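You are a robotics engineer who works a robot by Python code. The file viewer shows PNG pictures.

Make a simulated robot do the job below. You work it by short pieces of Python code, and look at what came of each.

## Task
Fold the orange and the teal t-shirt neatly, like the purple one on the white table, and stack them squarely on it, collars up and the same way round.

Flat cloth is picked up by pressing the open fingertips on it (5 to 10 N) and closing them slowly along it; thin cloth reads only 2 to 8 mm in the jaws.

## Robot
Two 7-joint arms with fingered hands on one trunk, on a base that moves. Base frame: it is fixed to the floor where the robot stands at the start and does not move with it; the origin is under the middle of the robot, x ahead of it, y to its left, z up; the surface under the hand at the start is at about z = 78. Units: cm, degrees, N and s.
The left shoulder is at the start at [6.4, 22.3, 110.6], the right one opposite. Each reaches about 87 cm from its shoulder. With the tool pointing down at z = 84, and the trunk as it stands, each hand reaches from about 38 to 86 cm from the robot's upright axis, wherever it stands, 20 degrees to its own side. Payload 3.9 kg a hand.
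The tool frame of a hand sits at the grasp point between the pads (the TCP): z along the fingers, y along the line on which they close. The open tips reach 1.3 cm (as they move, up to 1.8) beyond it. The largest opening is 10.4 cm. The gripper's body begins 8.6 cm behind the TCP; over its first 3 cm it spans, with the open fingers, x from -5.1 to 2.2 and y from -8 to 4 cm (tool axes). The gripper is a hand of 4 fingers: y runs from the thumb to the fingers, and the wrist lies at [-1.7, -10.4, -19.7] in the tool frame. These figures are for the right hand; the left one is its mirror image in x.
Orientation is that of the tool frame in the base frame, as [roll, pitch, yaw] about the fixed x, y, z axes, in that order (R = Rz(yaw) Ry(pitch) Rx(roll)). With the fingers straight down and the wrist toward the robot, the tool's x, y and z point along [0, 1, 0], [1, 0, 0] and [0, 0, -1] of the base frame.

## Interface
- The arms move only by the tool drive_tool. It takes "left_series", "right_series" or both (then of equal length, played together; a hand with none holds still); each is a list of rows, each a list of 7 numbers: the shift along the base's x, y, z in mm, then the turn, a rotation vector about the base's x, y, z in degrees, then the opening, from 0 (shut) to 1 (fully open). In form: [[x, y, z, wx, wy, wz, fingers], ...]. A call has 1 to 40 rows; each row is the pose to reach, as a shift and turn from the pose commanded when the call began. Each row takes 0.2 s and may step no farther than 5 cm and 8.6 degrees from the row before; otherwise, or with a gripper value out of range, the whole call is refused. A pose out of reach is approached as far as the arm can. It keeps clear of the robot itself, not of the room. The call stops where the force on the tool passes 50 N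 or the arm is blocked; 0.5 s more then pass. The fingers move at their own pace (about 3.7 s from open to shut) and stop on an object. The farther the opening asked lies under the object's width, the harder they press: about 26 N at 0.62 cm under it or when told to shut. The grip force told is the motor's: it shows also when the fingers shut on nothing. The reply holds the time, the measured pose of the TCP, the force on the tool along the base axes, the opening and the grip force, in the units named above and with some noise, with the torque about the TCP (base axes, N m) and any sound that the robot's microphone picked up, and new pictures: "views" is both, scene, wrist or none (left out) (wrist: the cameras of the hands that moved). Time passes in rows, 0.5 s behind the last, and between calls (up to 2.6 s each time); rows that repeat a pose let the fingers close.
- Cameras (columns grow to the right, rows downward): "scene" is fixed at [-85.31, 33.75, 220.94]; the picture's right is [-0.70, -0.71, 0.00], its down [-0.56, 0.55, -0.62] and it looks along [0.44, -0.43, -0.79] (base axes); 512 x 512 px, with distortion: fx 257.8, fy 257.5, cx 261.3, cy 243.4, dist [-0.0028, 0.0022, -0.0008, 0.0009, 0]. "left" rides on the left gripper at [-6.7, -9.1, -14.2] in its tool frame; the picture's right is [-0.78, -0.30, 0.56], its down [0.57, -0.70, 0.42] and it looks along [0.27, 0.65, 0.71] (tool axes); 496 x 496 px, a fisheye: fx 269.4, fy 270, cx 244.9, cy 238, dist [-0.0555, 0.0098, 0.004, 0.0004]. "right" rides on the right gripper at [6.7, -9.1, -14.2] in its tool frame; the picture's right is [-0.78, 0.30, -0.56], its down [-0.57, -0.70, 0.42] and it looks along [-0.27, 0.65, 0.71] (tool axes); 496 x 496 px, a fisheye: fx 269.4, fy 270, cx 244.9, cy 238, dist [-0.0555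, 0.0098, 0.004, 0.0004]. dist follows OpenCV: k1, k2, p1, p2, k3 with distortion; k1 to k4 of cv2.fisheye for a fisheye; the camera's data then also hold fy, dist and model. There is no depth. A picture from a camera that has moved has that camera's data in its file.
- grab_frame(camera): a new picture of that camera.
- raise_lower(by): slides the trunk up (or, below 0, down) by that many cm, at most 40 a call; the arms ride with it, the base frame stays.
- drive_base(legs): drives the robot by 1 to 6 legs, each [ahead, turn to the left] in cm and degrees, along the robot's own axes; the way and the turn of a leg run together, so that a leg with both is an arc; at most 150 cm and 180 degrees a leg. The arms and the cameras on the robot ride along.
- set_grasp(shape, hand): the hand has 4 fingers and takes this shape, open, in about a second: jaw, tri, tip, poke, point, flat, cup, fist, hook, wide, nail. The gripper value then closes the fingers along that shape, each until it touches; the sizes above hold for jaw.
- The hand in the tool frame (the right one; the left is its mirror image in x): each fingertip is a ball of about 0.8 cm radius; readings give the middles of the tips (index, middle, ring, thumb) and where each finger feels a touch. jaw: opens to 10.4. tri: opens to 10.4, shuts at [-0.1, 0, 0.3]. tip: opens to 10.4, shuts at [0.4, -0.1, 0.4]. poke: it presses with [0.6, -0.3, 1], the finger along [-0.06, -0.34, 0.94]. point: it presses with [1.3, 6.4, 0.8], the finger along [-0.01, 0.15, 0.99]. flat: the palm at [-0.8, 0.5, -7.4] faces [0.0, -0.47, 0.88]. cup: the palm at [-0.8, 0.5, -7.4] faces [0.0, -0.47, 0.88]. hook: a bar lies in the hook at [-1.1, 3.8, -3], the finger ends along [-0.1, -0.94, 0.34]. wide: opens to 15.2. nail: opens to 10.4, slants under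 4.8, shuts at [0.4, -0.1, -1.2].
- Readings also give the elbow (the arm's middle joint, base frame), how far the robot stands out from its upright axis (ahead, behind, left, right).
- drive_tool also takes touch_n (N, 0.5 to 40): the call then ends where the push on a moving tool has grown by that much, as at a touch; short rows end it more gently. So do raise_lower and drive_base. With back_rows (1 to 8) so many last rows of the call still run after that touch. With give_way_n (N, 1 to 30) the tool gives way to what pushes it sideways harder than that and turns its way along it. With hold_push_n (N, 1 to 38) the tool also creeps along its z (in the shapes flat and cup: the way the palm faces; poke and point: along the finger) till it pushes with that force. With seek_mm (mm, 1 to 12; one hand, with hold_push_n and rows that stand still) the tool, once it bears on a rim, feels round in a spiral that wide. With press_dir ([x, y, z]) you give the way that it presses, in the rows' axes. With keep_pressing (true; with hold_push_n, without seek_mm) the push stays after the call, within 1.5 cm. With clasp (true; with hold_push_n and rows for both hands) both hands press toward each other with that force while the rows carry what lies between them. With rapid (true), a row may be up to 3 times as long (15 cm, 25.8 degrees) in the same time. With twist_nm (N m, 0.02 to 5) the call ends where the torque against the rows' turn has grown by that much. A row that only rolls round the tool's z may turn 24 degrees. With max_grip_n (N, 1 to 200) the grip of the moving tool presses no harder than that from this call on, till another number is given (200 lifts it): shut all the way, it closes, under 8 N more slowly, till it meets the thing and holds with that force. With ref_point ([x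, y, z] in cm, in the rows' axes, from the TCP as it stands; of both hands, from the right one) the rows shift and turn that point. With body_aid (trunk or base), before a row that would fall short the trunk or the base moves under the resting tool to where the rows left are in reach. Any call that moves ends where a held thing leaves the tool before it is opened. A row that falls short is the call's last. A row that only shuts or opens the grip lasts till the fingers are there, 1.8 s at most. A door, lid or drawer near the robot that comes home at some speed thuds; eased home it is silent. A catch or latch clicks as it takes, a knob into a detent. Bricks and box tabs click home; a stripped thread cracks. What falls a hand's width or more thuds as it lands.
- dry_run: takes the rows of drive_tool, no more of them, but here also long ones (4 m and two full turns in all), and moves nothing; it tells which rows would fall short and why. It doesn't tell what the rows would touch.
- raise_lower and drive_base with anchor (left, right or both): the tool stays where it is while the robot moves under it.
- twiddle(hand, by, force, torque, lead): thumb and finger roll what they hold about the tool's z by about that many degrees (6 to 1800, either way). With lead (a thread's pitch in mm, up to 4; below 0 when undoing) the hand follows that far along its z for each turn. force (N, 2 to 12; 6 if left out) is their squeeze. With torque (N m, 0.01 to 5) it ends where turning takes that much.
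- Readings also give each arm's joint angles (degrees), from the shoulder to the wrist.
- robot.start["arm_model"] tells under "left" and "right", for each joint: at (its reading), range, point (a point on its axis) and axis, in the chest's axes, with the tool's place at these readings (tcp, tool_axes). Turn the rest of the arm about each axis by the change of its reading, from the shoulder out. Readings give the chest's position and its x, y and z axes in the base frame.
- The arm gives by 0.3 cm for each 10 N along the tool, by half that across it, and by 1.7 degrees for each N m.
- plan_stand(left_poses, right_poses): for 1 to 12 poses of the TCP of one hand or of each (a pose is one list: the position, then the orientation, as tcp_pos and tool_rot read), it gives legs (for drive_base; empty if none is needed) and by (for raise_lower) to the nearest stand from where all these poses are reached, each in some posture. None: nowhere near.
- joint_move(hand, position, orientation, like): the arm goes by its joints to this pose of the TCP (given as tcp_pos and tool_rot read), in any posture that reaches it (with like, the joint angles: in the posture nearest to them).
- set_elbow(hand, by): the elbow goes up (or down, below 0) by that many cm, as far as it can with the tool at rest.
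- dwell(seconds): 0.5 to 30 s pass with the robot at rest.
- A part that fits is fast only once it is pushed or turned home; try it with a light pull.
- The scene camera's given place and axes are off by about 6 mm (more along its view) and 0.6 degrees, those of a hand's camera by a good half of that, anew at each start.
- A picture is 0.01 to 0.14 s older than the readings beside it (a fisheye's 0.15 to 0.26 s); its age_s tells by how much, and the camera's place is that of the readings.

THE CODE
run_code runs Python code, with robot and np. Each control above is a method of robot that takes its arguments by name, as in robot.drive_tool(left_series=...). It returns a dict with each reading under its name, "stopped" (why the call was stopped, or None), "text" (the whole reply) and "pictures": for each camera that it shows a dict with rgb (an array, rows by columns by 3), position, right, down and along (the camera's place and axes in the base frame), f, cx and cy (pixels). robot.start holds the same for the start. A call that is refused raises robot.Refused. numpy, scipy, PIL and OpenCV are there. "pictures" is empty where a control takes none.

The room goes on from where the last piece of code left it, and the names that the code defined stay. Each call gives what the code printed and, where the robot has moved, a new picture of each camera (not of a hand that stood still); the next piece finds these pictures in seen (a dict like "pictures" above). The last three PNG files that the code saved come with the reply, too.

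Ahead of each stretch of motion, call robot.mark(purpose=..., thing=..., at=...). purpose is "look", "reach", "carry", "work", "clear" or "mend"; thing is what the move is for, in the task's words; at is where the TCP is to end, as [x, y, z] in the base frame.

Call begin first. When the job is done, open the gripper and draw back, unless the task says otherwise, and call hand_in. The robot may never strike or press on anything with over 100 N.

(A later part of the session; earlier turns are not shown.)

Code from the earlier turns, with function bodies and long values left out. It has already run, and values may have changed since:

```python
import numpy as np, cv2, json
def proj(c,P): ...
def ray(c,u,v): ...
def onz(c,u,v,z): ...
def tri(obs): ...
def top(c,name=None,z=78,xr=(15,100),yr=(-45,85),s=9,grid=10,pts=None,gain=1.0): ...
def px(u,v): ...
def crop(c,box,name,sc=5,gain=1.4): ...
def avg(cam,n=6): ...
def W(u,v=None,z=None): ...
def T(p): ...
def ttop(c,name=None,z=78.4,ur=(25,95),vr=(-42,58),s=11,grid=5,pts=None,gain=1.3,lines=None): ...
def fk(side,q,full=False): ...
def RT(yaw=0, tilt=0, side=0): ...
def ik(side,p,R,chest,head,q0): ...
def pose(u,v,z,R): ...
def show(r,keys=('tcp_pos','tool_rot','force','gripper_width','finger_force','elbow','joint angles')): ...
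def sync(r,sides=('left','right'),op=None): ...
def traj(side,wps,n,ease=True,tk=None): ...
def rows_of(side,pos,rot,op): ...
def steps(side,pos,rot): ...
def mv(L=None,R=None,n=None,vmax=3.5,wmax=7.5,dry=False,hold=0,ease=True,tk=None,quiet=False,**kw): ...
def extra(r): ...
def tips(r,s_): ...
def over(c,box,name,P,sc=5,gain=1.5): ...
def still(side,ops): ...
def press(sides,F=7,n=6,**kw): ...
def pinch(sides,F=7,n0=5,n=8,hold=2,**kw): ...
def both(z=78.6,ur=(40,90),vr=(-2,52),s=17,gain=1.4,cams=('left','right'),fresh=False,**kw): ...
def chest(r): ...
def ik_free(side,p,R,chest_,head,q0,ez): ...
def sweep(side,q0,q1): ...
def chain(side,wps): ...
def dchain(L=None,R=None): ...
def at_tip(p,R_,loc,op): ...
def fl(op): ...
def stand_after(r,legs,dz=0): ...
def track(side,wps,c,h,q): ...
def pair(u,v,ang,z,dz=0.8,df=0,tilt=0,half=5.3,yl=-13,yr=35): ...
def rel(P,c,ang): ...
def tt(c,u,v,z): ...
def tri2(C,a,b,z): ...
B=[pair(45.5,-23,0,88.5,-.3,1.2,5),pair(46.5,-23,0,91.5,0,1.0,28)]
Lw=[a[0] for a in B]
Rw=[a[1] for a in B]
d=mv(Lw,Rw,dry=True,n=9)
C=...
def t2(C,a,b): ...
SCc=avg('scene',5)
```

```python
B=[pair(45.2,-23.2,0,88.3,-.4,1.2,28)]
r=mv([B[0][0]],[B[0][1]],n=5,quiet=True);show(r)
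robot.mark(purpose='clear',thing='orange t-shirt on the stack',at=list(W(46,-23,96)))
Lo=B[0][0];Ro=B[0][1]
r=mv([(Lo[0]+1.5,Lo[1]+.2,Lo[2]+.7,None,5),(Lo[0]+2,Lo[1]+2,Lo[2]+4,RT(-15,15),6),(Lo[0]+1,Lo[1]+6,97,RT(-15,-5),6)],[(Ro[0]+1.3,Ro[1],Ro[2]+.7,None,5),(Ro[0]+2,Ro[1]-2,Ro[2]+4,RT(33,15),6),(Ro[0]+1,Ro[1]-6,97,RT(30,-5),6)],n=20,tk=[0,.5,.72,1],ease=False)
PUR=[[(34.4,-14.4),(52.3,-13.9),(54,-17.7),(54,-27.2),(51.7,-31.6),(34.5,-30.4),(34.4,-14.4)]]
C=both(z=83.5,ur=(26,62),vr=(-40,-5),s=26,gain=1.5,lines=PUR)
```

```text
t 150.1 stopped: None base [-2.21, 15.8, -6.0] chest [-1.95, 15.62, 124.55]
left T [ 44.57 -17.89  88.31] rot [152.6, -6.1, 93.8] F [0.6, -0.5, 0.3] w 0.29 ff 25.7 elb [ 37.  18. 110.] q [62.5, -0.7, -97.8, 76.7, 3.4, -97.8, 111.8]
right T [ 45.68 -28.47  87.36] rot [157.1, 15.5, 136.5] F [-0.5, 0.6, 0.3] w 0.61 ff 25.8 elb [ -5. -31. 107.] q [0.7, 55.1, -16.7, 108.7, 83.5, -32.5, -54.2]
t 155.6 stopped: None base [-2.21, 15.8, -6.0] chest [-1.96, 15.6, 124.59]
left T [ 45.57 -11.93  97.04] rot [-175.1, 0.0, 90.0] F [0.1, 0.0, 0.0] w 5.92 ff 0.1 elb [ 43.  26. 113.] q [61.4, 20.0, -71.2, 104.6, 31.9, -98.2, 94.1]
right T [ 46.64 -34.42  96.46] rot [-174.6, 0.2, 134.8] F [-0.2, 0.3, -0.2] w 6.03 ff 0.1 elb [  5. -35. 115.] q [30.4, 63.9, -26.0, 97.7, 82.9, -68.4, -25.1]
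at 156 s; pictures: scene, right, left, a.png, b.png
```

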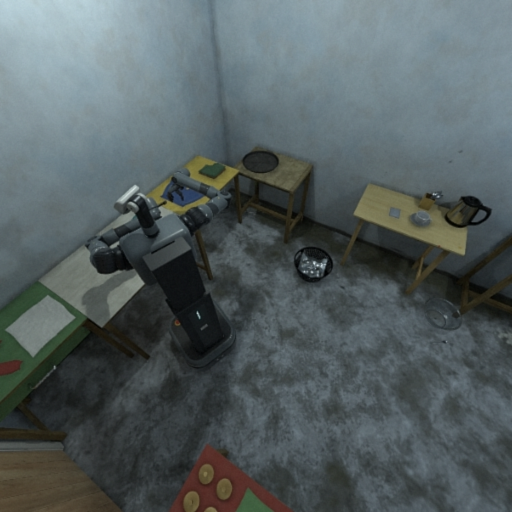

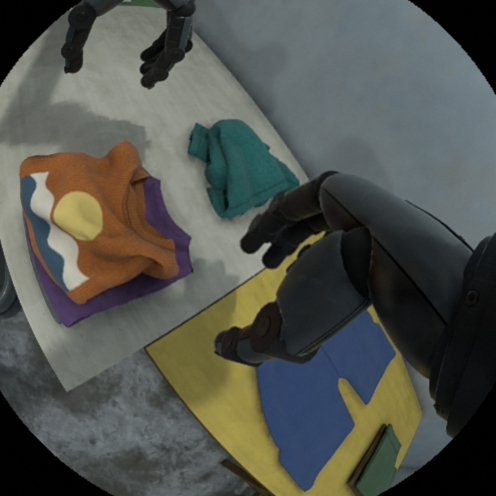

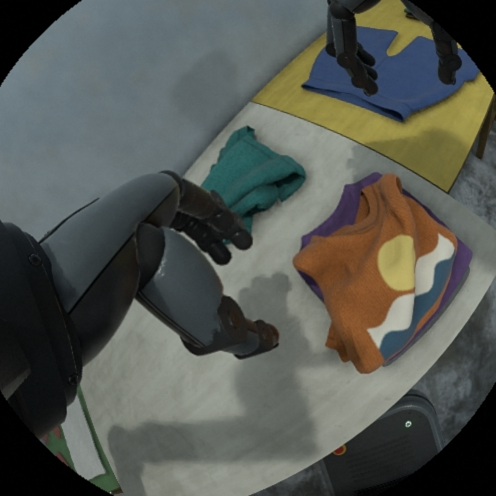

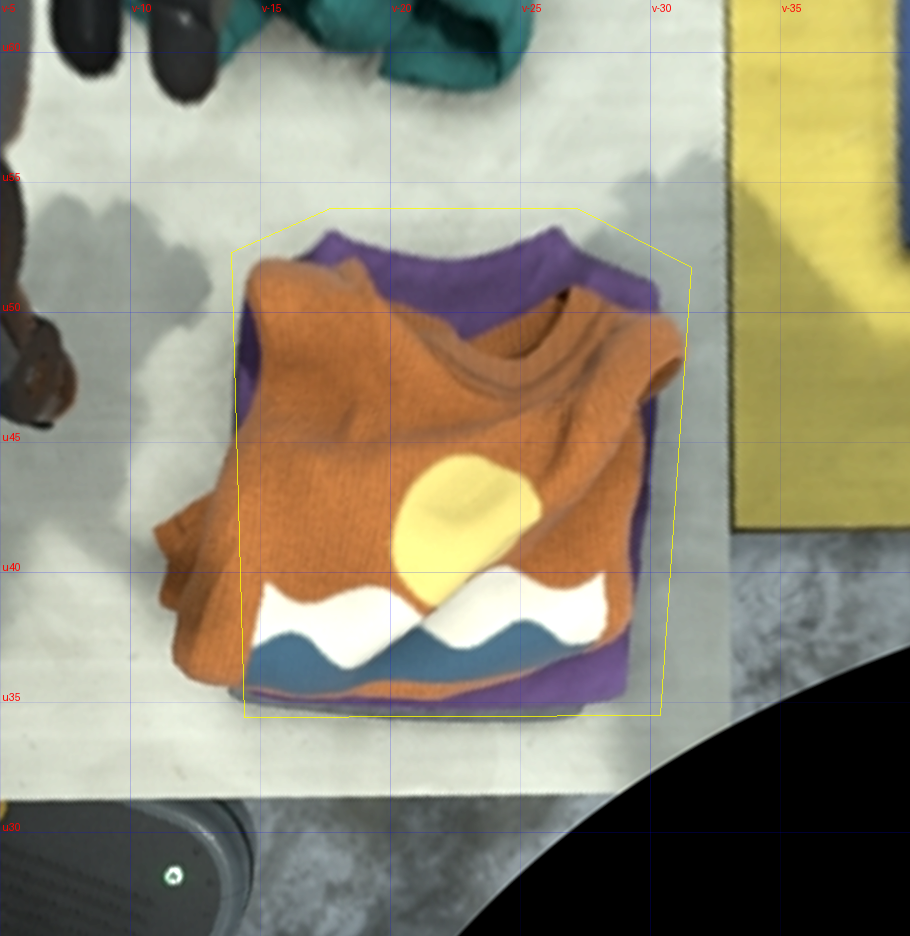

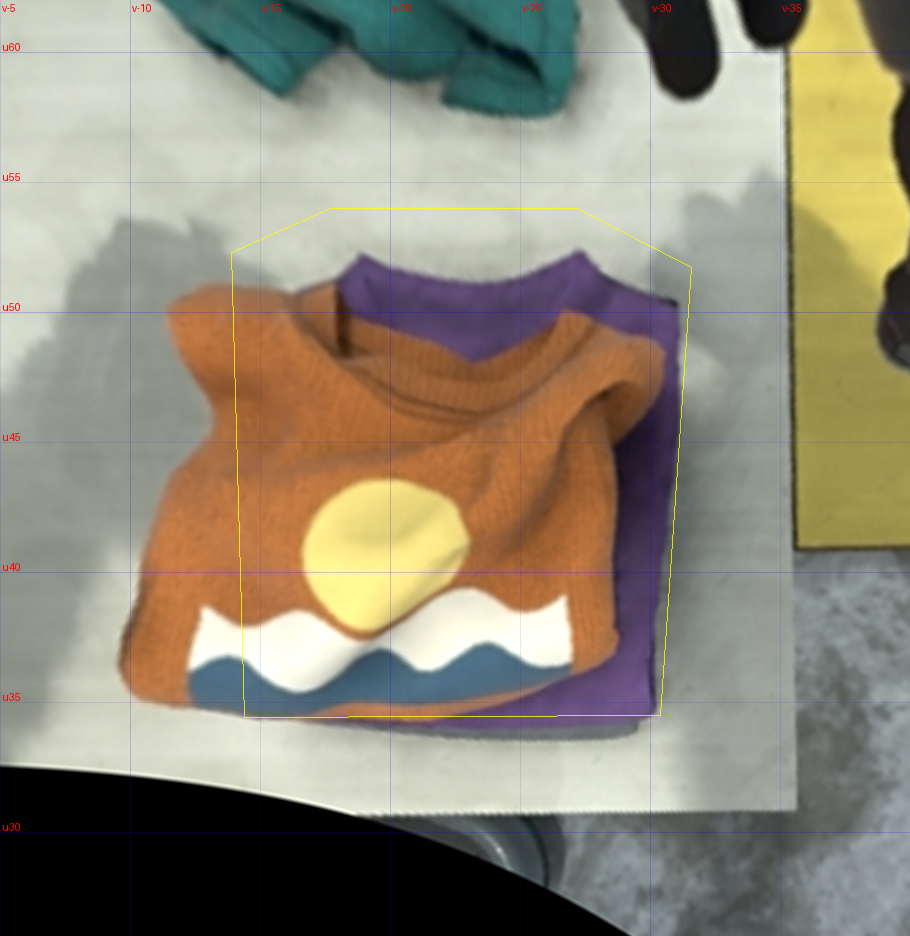

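```python
crop(C['left'],(280,160,485,390),'a.png',4.5,1.7);crop(C['right'],(10,130,205,335),'b.png',5,1.7)
for nm,a,b in [('sun top',(44.5,-22.8),(43.6,-19.8)),('whiteL',(39.6,-15.2),(38.7,-12.8)),('whiteR',(40,-28.2),(39.1,-26.8)),('tipL',(52,-18.6),(51.1,-18)),('tipR',(51,-27),(50,-26.7)),('shL',(51.8,-15),(50.6,-12)),('shR',(49.8,-30.6),(48.8,-30.2)),('blue L bottom',(35.7,-14.4),(35.2,-12.2))]:
    print(nm,tri2(C,a,b,83.5))
print(T(C['left']['position']),T(C['right']['position']))
```

```text
sun top (array([ 42.8, -21.8,  88. ]), np.float64(3.0))
whiteL (array([ 38.8, -15.4,  87.2]), np.float64(3.0))
whiteR (array([ 39.3, -27.2,  85.8]), np.float64(3.4))
tipL (array([ 50.9, -18.5,  84.7]), np.float64(2.7))
tipR (array([ 50.2, -26.8,  84. ]), np.float64(3.3))
shL (array([ 48.7, -15.3,  88.2]), np.float64(3.3))
shR (array([ 49. , -30.2,  84.1]), np.float64(3.4))
blue L bottom (array([ 35.6, -14.6,  86.9]), np.float64(1.6))
[ 36.21447871 -16.42417523 111.9       ] [ 36.63808154 -32.41062451 111.45      ]
at 156 s; pictures: a.png, b.png
```

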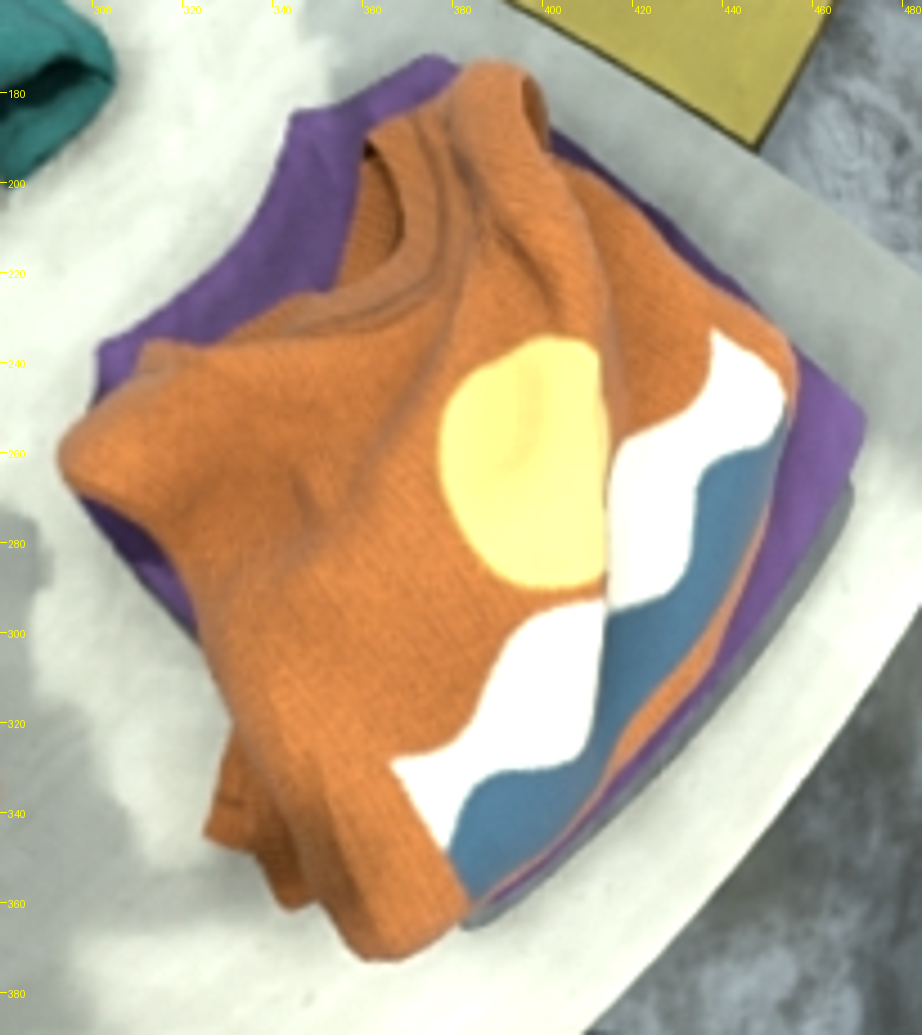

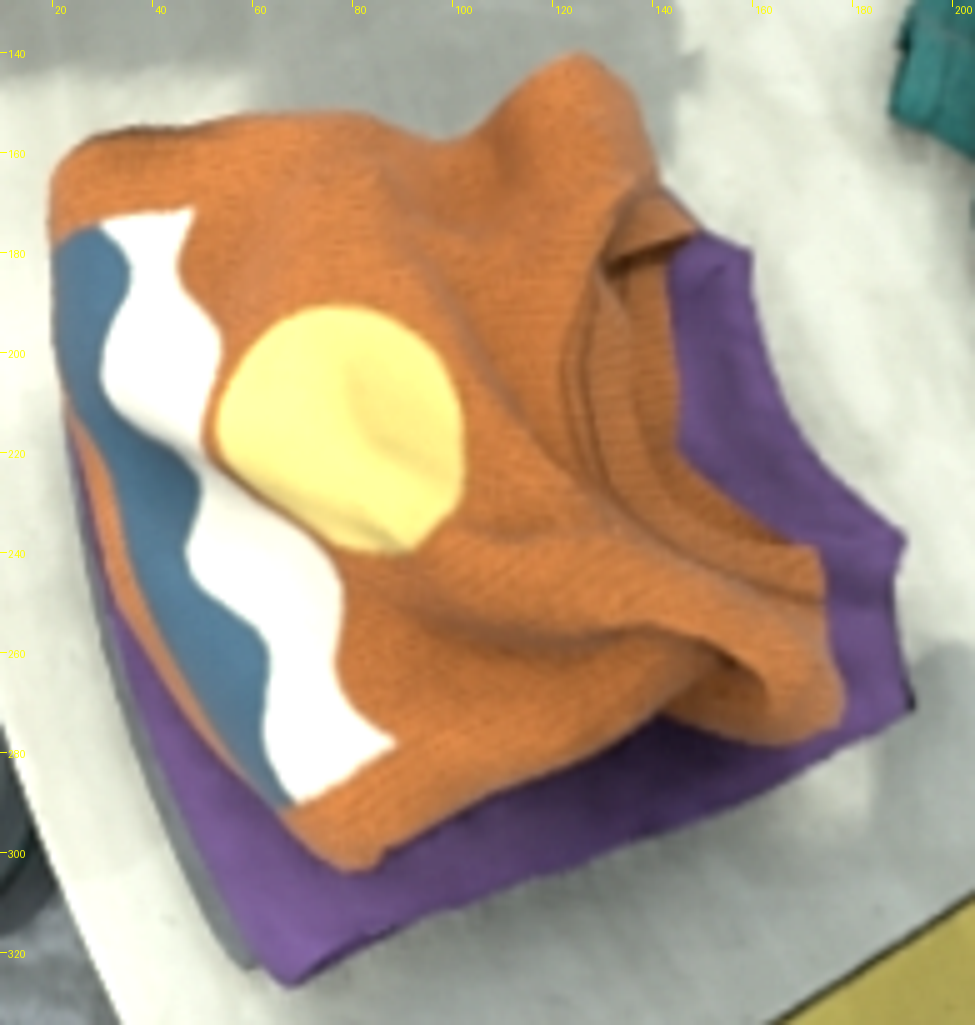

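```python
robot.mark(purpose='mend',thing='orange t-shirt, shoulders',at=list(W(48.7,-16.4,85.3)))
Lw=[(48.7,-15.8,91.5,RT(-13),5.4),(48.7,-16.4,85.3,RT(-13),5.4)];Rw=[(47.5,-28.8,90.5,RT(35),5.2),(47.6,-28.1,84.0,RT(35),5.2)]
d=mv(Lw,Rw,dry=True,n=10)
if 'every row' in d['text']:
    r=mv(Lw,Rw,n=10);extra(r)
    C={k:avg(k,3) for k in('left','right')}
    crop(C['left'],(180,100,480,440),'a.png',3,1.8);crop(C['right'],(30,90,330,400),'b.png',3,1.8)
```

```text
rows 10 [[1.7, 1.4], [2.0, 1.8]] every row is in reach
left fingertips at the last pose, as now bent (base frame): [[55.0, -4.2, 84.9], [55.0, -2.1, 84.9], [54.9, 0.1, 85.3], [47.4, -3.5, 85.0]]
right fingertips at the last pose, as now bent (base frame): [[54.7, -11.4, 83.0], [56.4, -12.7, 83.0], [58.1, -14.1, 83.3], [50.6, -17.8, 83.2]]
t 158.3 stopped: None base [-2.21, 15.8, -6.0] chest [-1.96, 15.62, 124.59]
left T [ 48.68 -16.44  85.38] rot [-179.7, -0.1, 92.2] F [-0.1, 0.2, 0.8] w 5.37 ff 0.0 elb [ 40.  22. 110.] q [60.1, 9.4, -83.1, 79.4, 23.3, -81.2, 99.2]
right T [ 47.49 -28.    83.46] rot [-179.4, 0.3, 140.0] F [-0.1, 0.1, 0.4] w 5.1 ff 0.0 elb [  5. -32. 109.] q [24.0, 53.3, -34.3, 93.8, 76.0, -54.0, -32.9]
   left_force: [-0.1, 0.2, 0.8]
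   left_moment: [-0.01, 0.02, 0.0]
   left_fingertips: [[-0.95, 3.38, 0.5], [1.03, 3.5, 0.42], [3.27, 3.56, 0.02], [0.04, -3.59, 0.3]]
   right_force: [-0.1, 0.1, 0.4]
   right_moment: [-0.03, -0.02, -0.01]
   right_fingertips: [[1.0, 3.25, 0.4], [-1.11, 3.44, 0.36], [-3.18, 3.44, 0.08], [-0.07, -3.37, 0.33]]
   left joints allow a turn about the tool's z of: [80.0, -40.0]
   right joints allow a turn about the tool's z of: [20.0, -150.0]
at 159 s; pictures: scene, right, left, a.png, b.png
```

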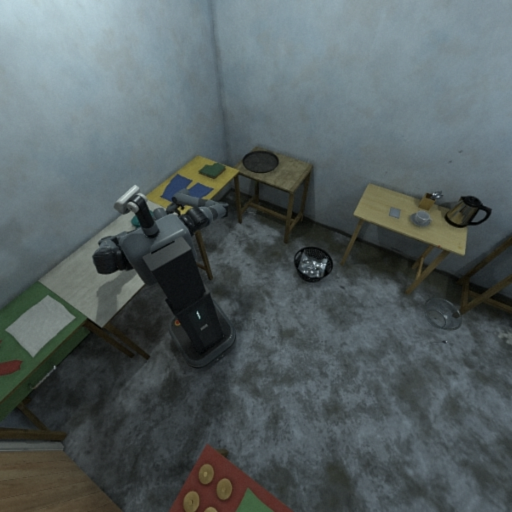

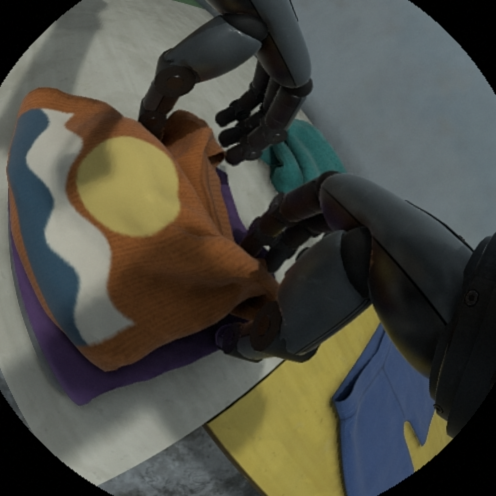

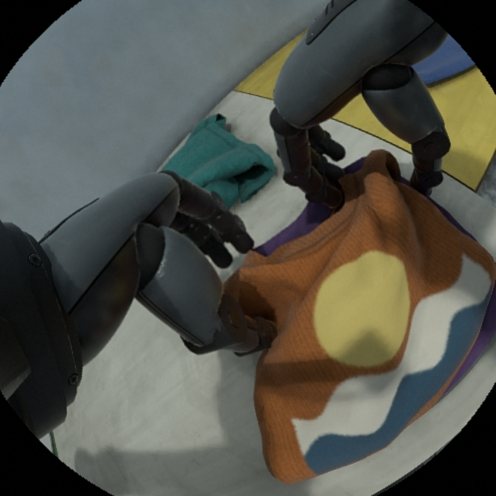

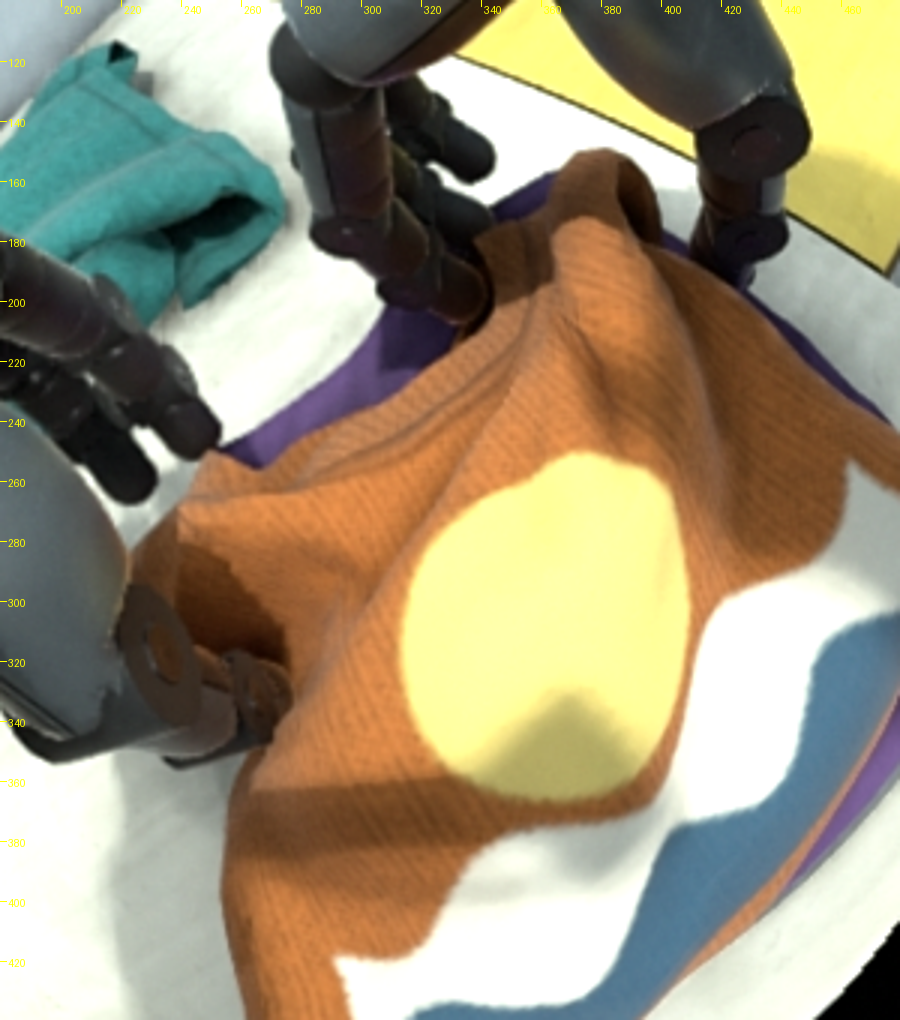

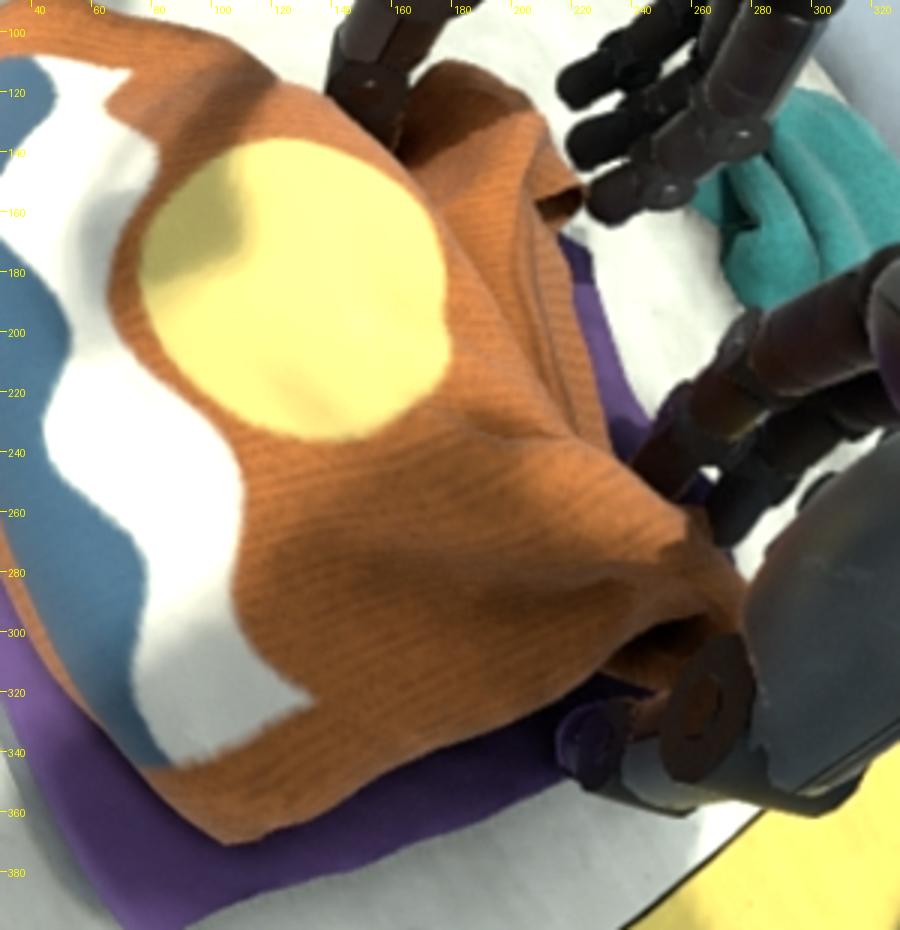

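```python
sync(r)
r=mv([(48.5,-16.6,84.2,None,4.2),(48.3,-16.6,84.0,None,0)],[(47.4,-28.1,83.5,None,4),(47.4,-28.1,83.5,None,0)],n=14,hold=2,ease=False,tk=[0,.25,1]);extra(r)
C={k:avg(k,3) for k in('left','right')}
crop(C['left'],(180,100,480,440),'a.png',3,1.8);crop(C['right'],(30,90,330,400),'b.png',3,1.8)
```

```text
t 164.6 stopped: None base [-2.21, 15.8, -6.0] chest [-1.98, 15.62, 124.59]
left T [ 48.25 -16.62  84.02] rot [-179.7, -0.1, 92.2] F [-0.3, -0.2, 1.8] w 1.04 ff 25.9 elb [ 40.  22. 110.] q [59.1, 8.1, -84.1, 77.3, 22.3, -80.0, 99.9]
right T [ 47.37 -28.19  83.57] rot [-179.4, 0.3, 140.0] F [0.0, 0.4, 0.2] w 0.58 ff 26.3 elb [  5. -32. 109.] q [23.9, 53.5, -34.0, 93.9, 76.3, -54.1, -33.0]
   left_force: [-0.3, -0.2, 1.8]
   left_mean force: [-0.24, -0.08, 1.81]
   left_moment: [0.0, 0.02, 0.04]
   left_fingertips: [[-0.78, 1.32, 0.31], [1.16, 1.21, 0.3], [3.06, 0.78, 0.02], [0.12, -0.62, 0.03]]
   right_force: [0.0, 0.4, 0.2]
   right_mean force: [0.09, 0.47, 0.4]
   right_moment: [-0.03, 0.01, -0.01]
   right_fingertips: [[0.76, 1.15, 0.37], [-1.13, 1.11, 0.33], [-2.98, 0.6, -0.02], [-0.06, -0.33, 0.03]]
   left joints allow a turn about the tool's z of: [80.0, -40.0]
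   right joints allow a turn about the tool's z of: [30.0, -150.0]
at 166 s; pictures: scene, right, left, a.png, b.png
```

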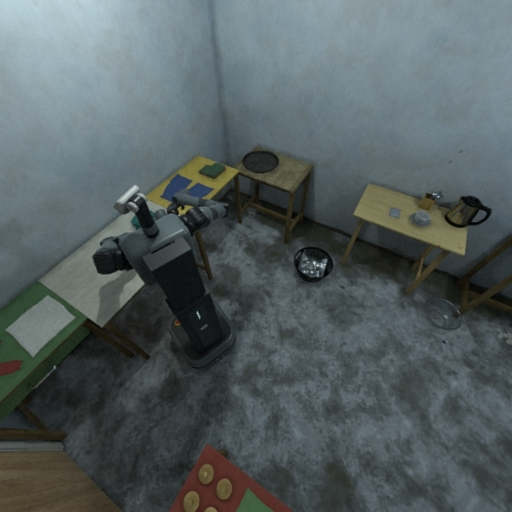

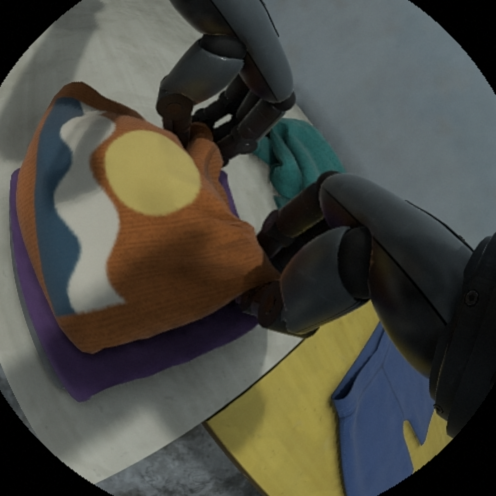

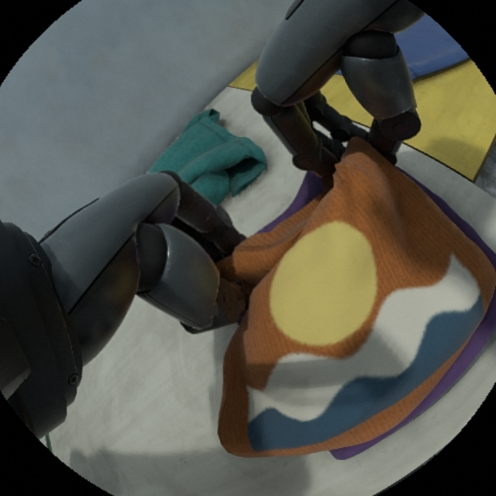

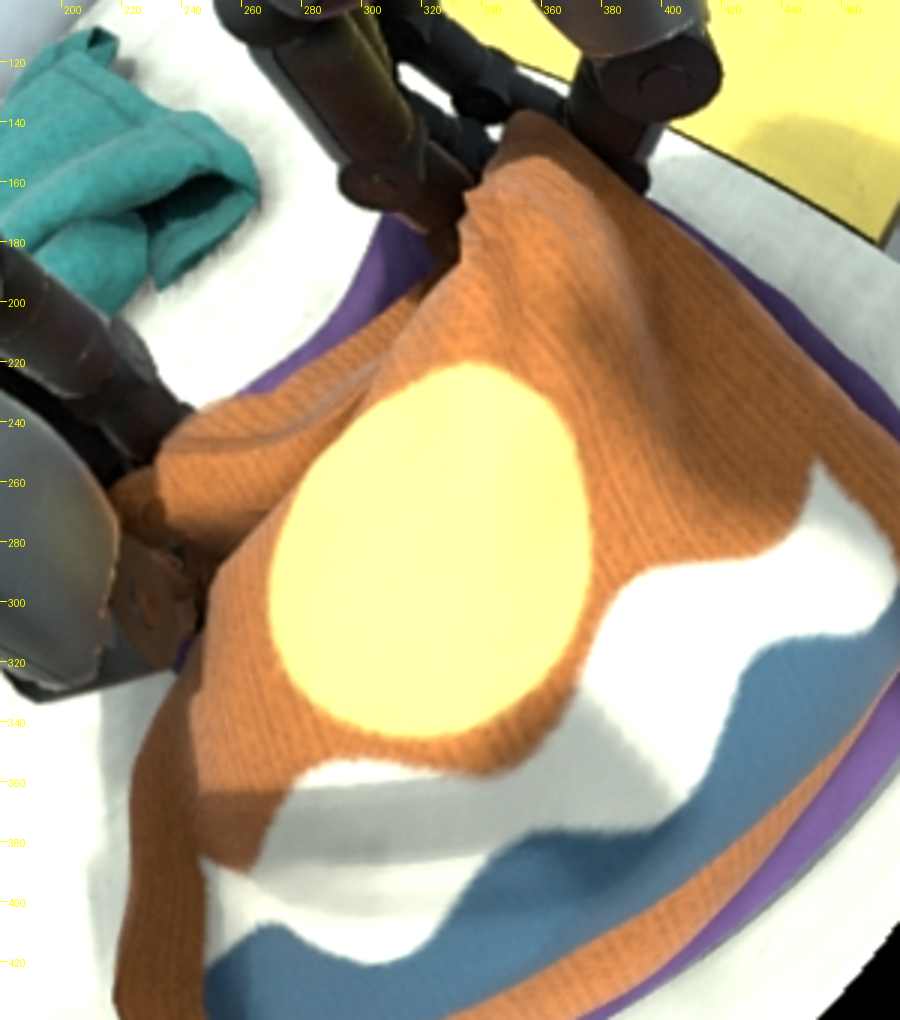

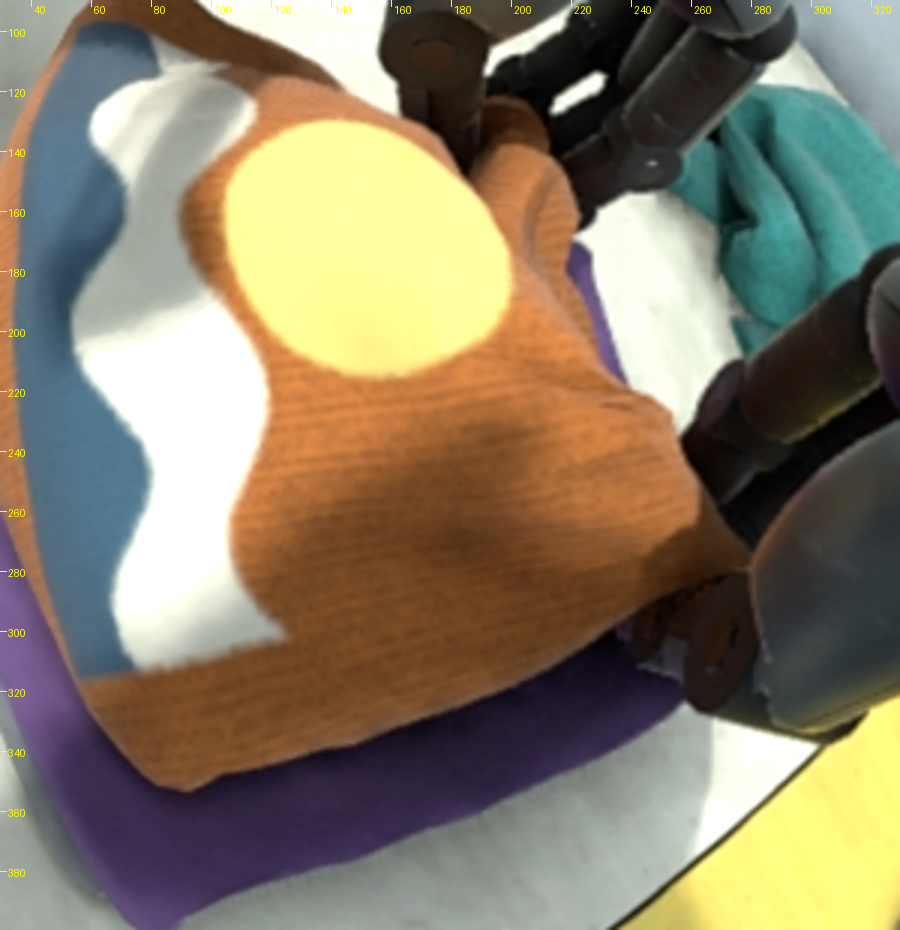

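```python
def pr(u,z,tilt,v=-22.5,dz=-.3,df=0,half=5.8,ang=0): return pair(u,v,ang,z,dz,df,tilt,half)
B=[pr(46.5,90,5,df=-.6),pr(44,98,15),pr(43,106,28)]
Lw=[a[0] for a in B];Rw=[a[1] for a in B]
d=mv(Lw,Rw,dry=True,vmax=2.8)
if 'every row' in d['text']:
    r=mv(Lw,Rw,vmax=2.8);extra(r)
```

```text
rows 13 [[2.6, 3.4], [2.5, 3.4]] every row is in reach
left fingertips at the last pose, as now bent (base frame): [[47.2, -5.8, 106.1], [46.9, -4.0, 106.3], [46.2, -2.1, 106.6], [45.3, -5.0, 105.7]]
right fingertips at the last pose, as now bent (base frame): [[49.1, -14.9, 105.6], [50.3, -16.2, 106.2], [51.3, -17.9, 106.7], [48.7, -16.6, 105.6]]
t 169.0 stopped: None base [-2.21, 15.8, -6.0] chest [-1.93, 15.61, 124.57]
left T [ 42.94 -16.66 105.87] rot [152.3, -6.3, 93.5] F [0.2, -0.2, -0.4] w 0.61 ff 25.8 elb [ 41.  18. 117.] q [74.9, 6.8, -83.1, 99.6, 11.9, -114.4, 101.2]
right T [ 42.96 -28.39 105.75] rot [156.6, 15.5, 136.6] F [-0.3, 0.0, -0.4] w 0.43 ff 25.9 elb [ -8. -34. 116.] q [-5.5, 71.4, 5.6, 127.1, 90.8, -41.0, -35.1]
   left_force: [0.2, -0.2, -0.4]
   left_moment: [0.0, 0.0, 0.03]
   left_fingertips: [[-0.8, 1.36, 0.49], [1.13, 1.23, 0.35], [3.01, 0.63, -0.04], [0.21, -0.52, 0.05]]
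   right_force: [-0.3, 0.0, -0.4]
   right_moment: [0.03, -0.04, -0.01]
   right_fingertips: [[0.76, 1.15, 0.37], [-1.11, 1.18, 0.47], [-2.98, 0.44, -0.08], [-0.06, -0.33, 0.03]]
   left joints allow a turn about the tool's z of: [210.0, 0.0]
   right joints allow a turn about the tool's z of: [30.0, -180.0]
at 169 s; pictures: scene, right, left
```

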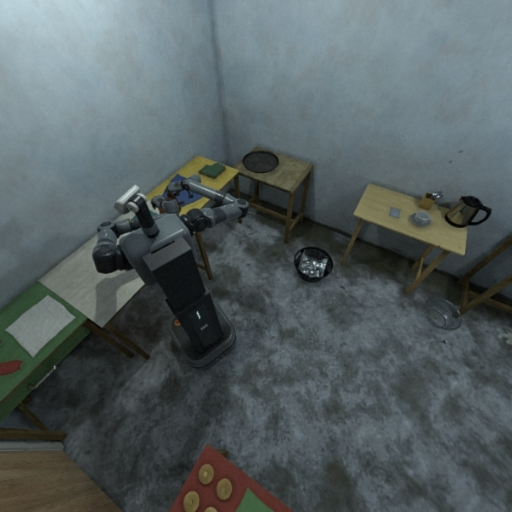

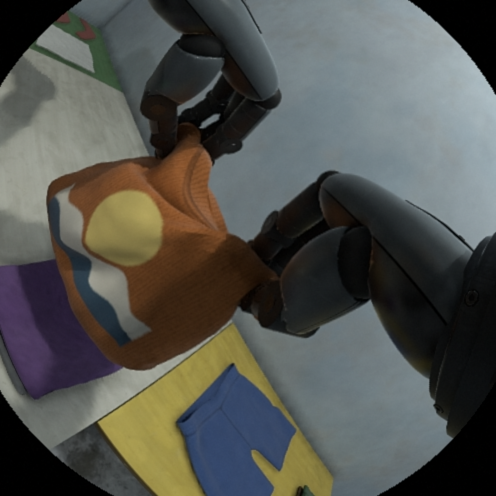

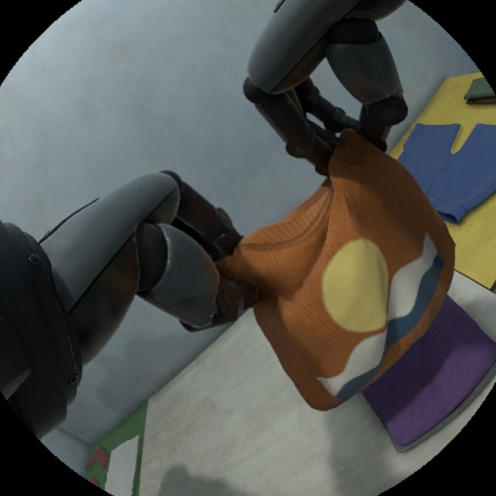

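```python
C={k:avg(k,4) for k in('left','right','scene')}
over(C['scene'],(140,175,220,245),'c.png',[W(43,-17,106),W(43,-28,106),W(39,-15,96),W(50,-15,82),W(39,-15,82)],12,2)
for nm,a,b in [('whiteL',(318,378),(73,184)),('whiteR',(427,233),(152,330)),('blueL',(340,401),(52,200)),('blueR',(447,263),(123,345))]: print(nm,t2(C,a,b))
print(T(C['left']['position']),T(C['right']['position']))
ttop(C['left'],'a.png',z=81.5,ur=(26,70),vr=(-45,5),s=18,lines=PUR);ttop(C['right'],'b.png',z=81.5,ur=(26,70),vr=(-45,5),s=18,lines=PUR)
```

```text
whiteL (array([ 37.4, -16.4, 100. ]), np.float64(4.7))
whiteR (array([ 39. , -28.1, 100.5]), np.float64(3.6))
blueL (array([ 36.8, -16. ,  97.2]), np.float64(2.4))
blueR (array([ 38.4, -28.2,  97.5]), np.float64(1.8))
[ 27.08684715 -21.24940497 113.5       ] [ 26.34727483 -28.15130564 113.06      ]
at 171 s; pictures: c.png, a.png, b.png
```

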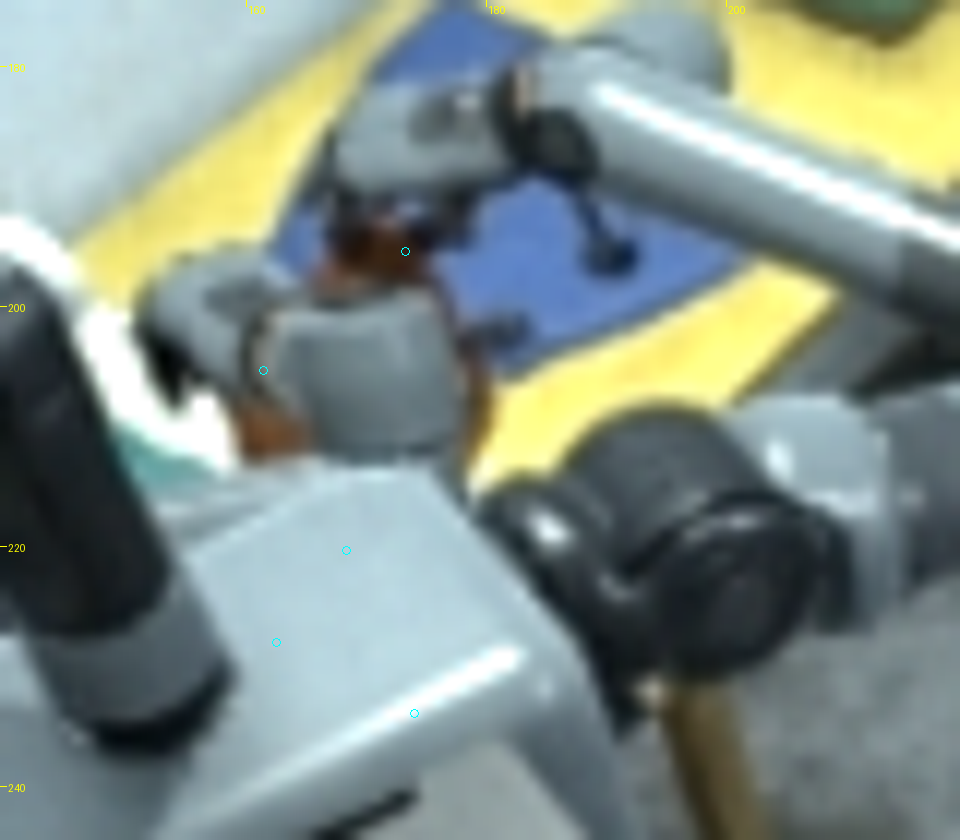

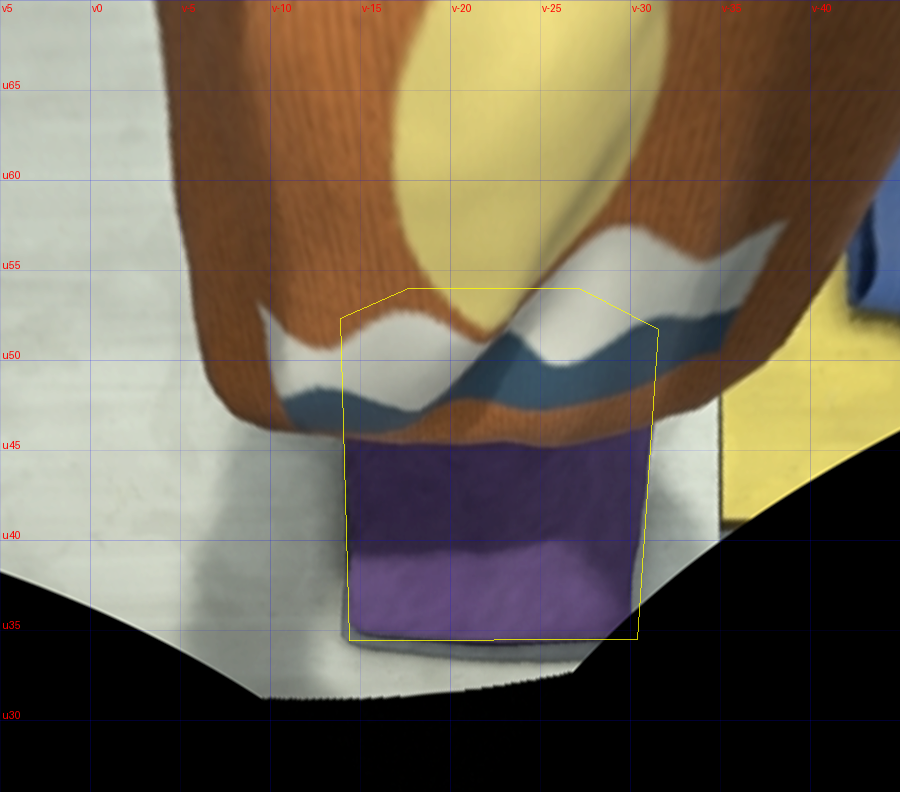

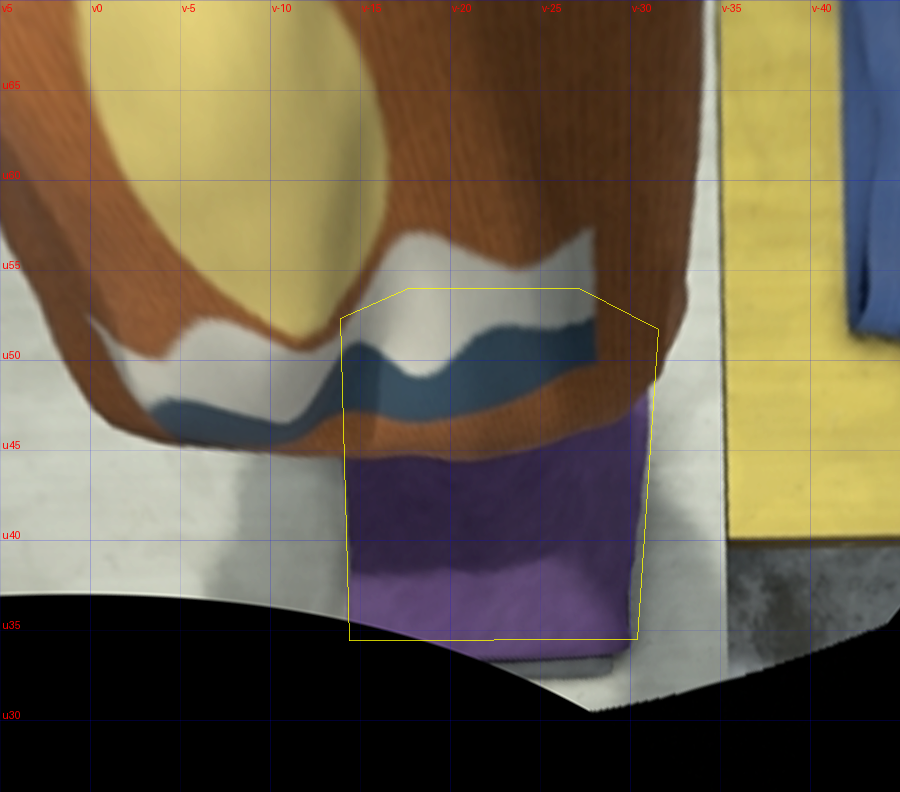

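```python
B=[pr(46,101.5,22),pr(42,97.5,12),pr(37,96,0),pr(33,95,-10)]
Lw=[a[0] for a in B];Rw=[a[1] for a in B]
d=mv(Lw,Rw,dry=True,vmax=2.0,wmax=5)
```

```text
rows 17 [[1.9, 3.6], [1.9, 3.6]] every row is in reach
left fingertips at the last pose, as now bent (base frame): [[37.4, -8.4, 94.4], [37.2, -6.6, 94.3], [36.6, -4.7, 94.7], [35.6, -7.5, 95.0]]
right fingertips at the last pose, as now bent (base frame): [[39.2, -17.6, 94.3], [40.6, -18.8, 94.1], [41.7, -20.5, 94.3], [39.1, -19.2, 94.8]]
at 171 s; pictures: scene
```

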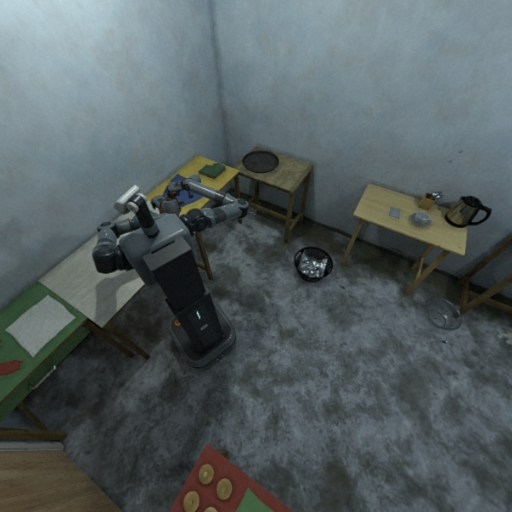

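```python
B=[pr(46,101.5,22),pr(42,97.5,10),pr(37.5,96,-3),pr(35,95.5,-10)]
Lw=[a[0] for a in B];Rw=[a[1] for a in B]
robot.mark(purpose='carry',thing='orange t-shirt, hem half onto the purple one',at=list(W(35,-22.5,95.5)))
r=mv(Lw,Rw,vmax=2.0,wmax=5);extra(r)
C=both(z=82.3,ur=(24,68),vr=(-42,-2),s=21,gain=1.6,lines=PUR)
```

```text
t 175.0 stopped: None base [-2.21, 15.8, -6.0] chest [-1.93, 15.6, 124.55]
left T [ 34.98 -16.73  95.44] rot [-170.5, 2.3, 91.8] F [0.5, -0.2, -0.2] w 0.49 ff 25.8 elb [ 42.  20. 116.] q [71.5, 9.8, -80.6, 102.3, 43.1, -97.1, 112.5]
right T [ 35.02 -28.43  95.26] rot [-171.6, -6.0, 139.3] F [0.0, 0.3, 0.0] w 0.41 ff 26.1 elb [ -4. -36. 119.] q [9.1, 79.1, -16.2, 120.3, 93.1, -64.3, -22.1]
   left_force: [0.5, -0.2, -0.2]
   left_moment: [0.03, 0.04, 0.03]
   left_fingertips: [[-0.83, 1.22, 0.36], [1.06, 1.1, 0.46], [3.01, 0.63, -0.04], [0.23, -0.5, 0.09]]
   right_force: [0.0, 0.3, 0.0]
   right_moment: [-0.04, 0.0, 0.01]
   right_fingertips: [[0.76, 1.15, 0.37], [-1.11, 1.18, 0.47], [-2.98, 0.44, -0.08], [-0.02, -0.43, -0.01]]
   left joints allow a turn about the tool's z of: [190.0, -50.0]
   right joints allow a turn about the tool's z of: [30.0, -170.0]
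at 176 s; pictures: scene, right, left, a.png, b.png
```

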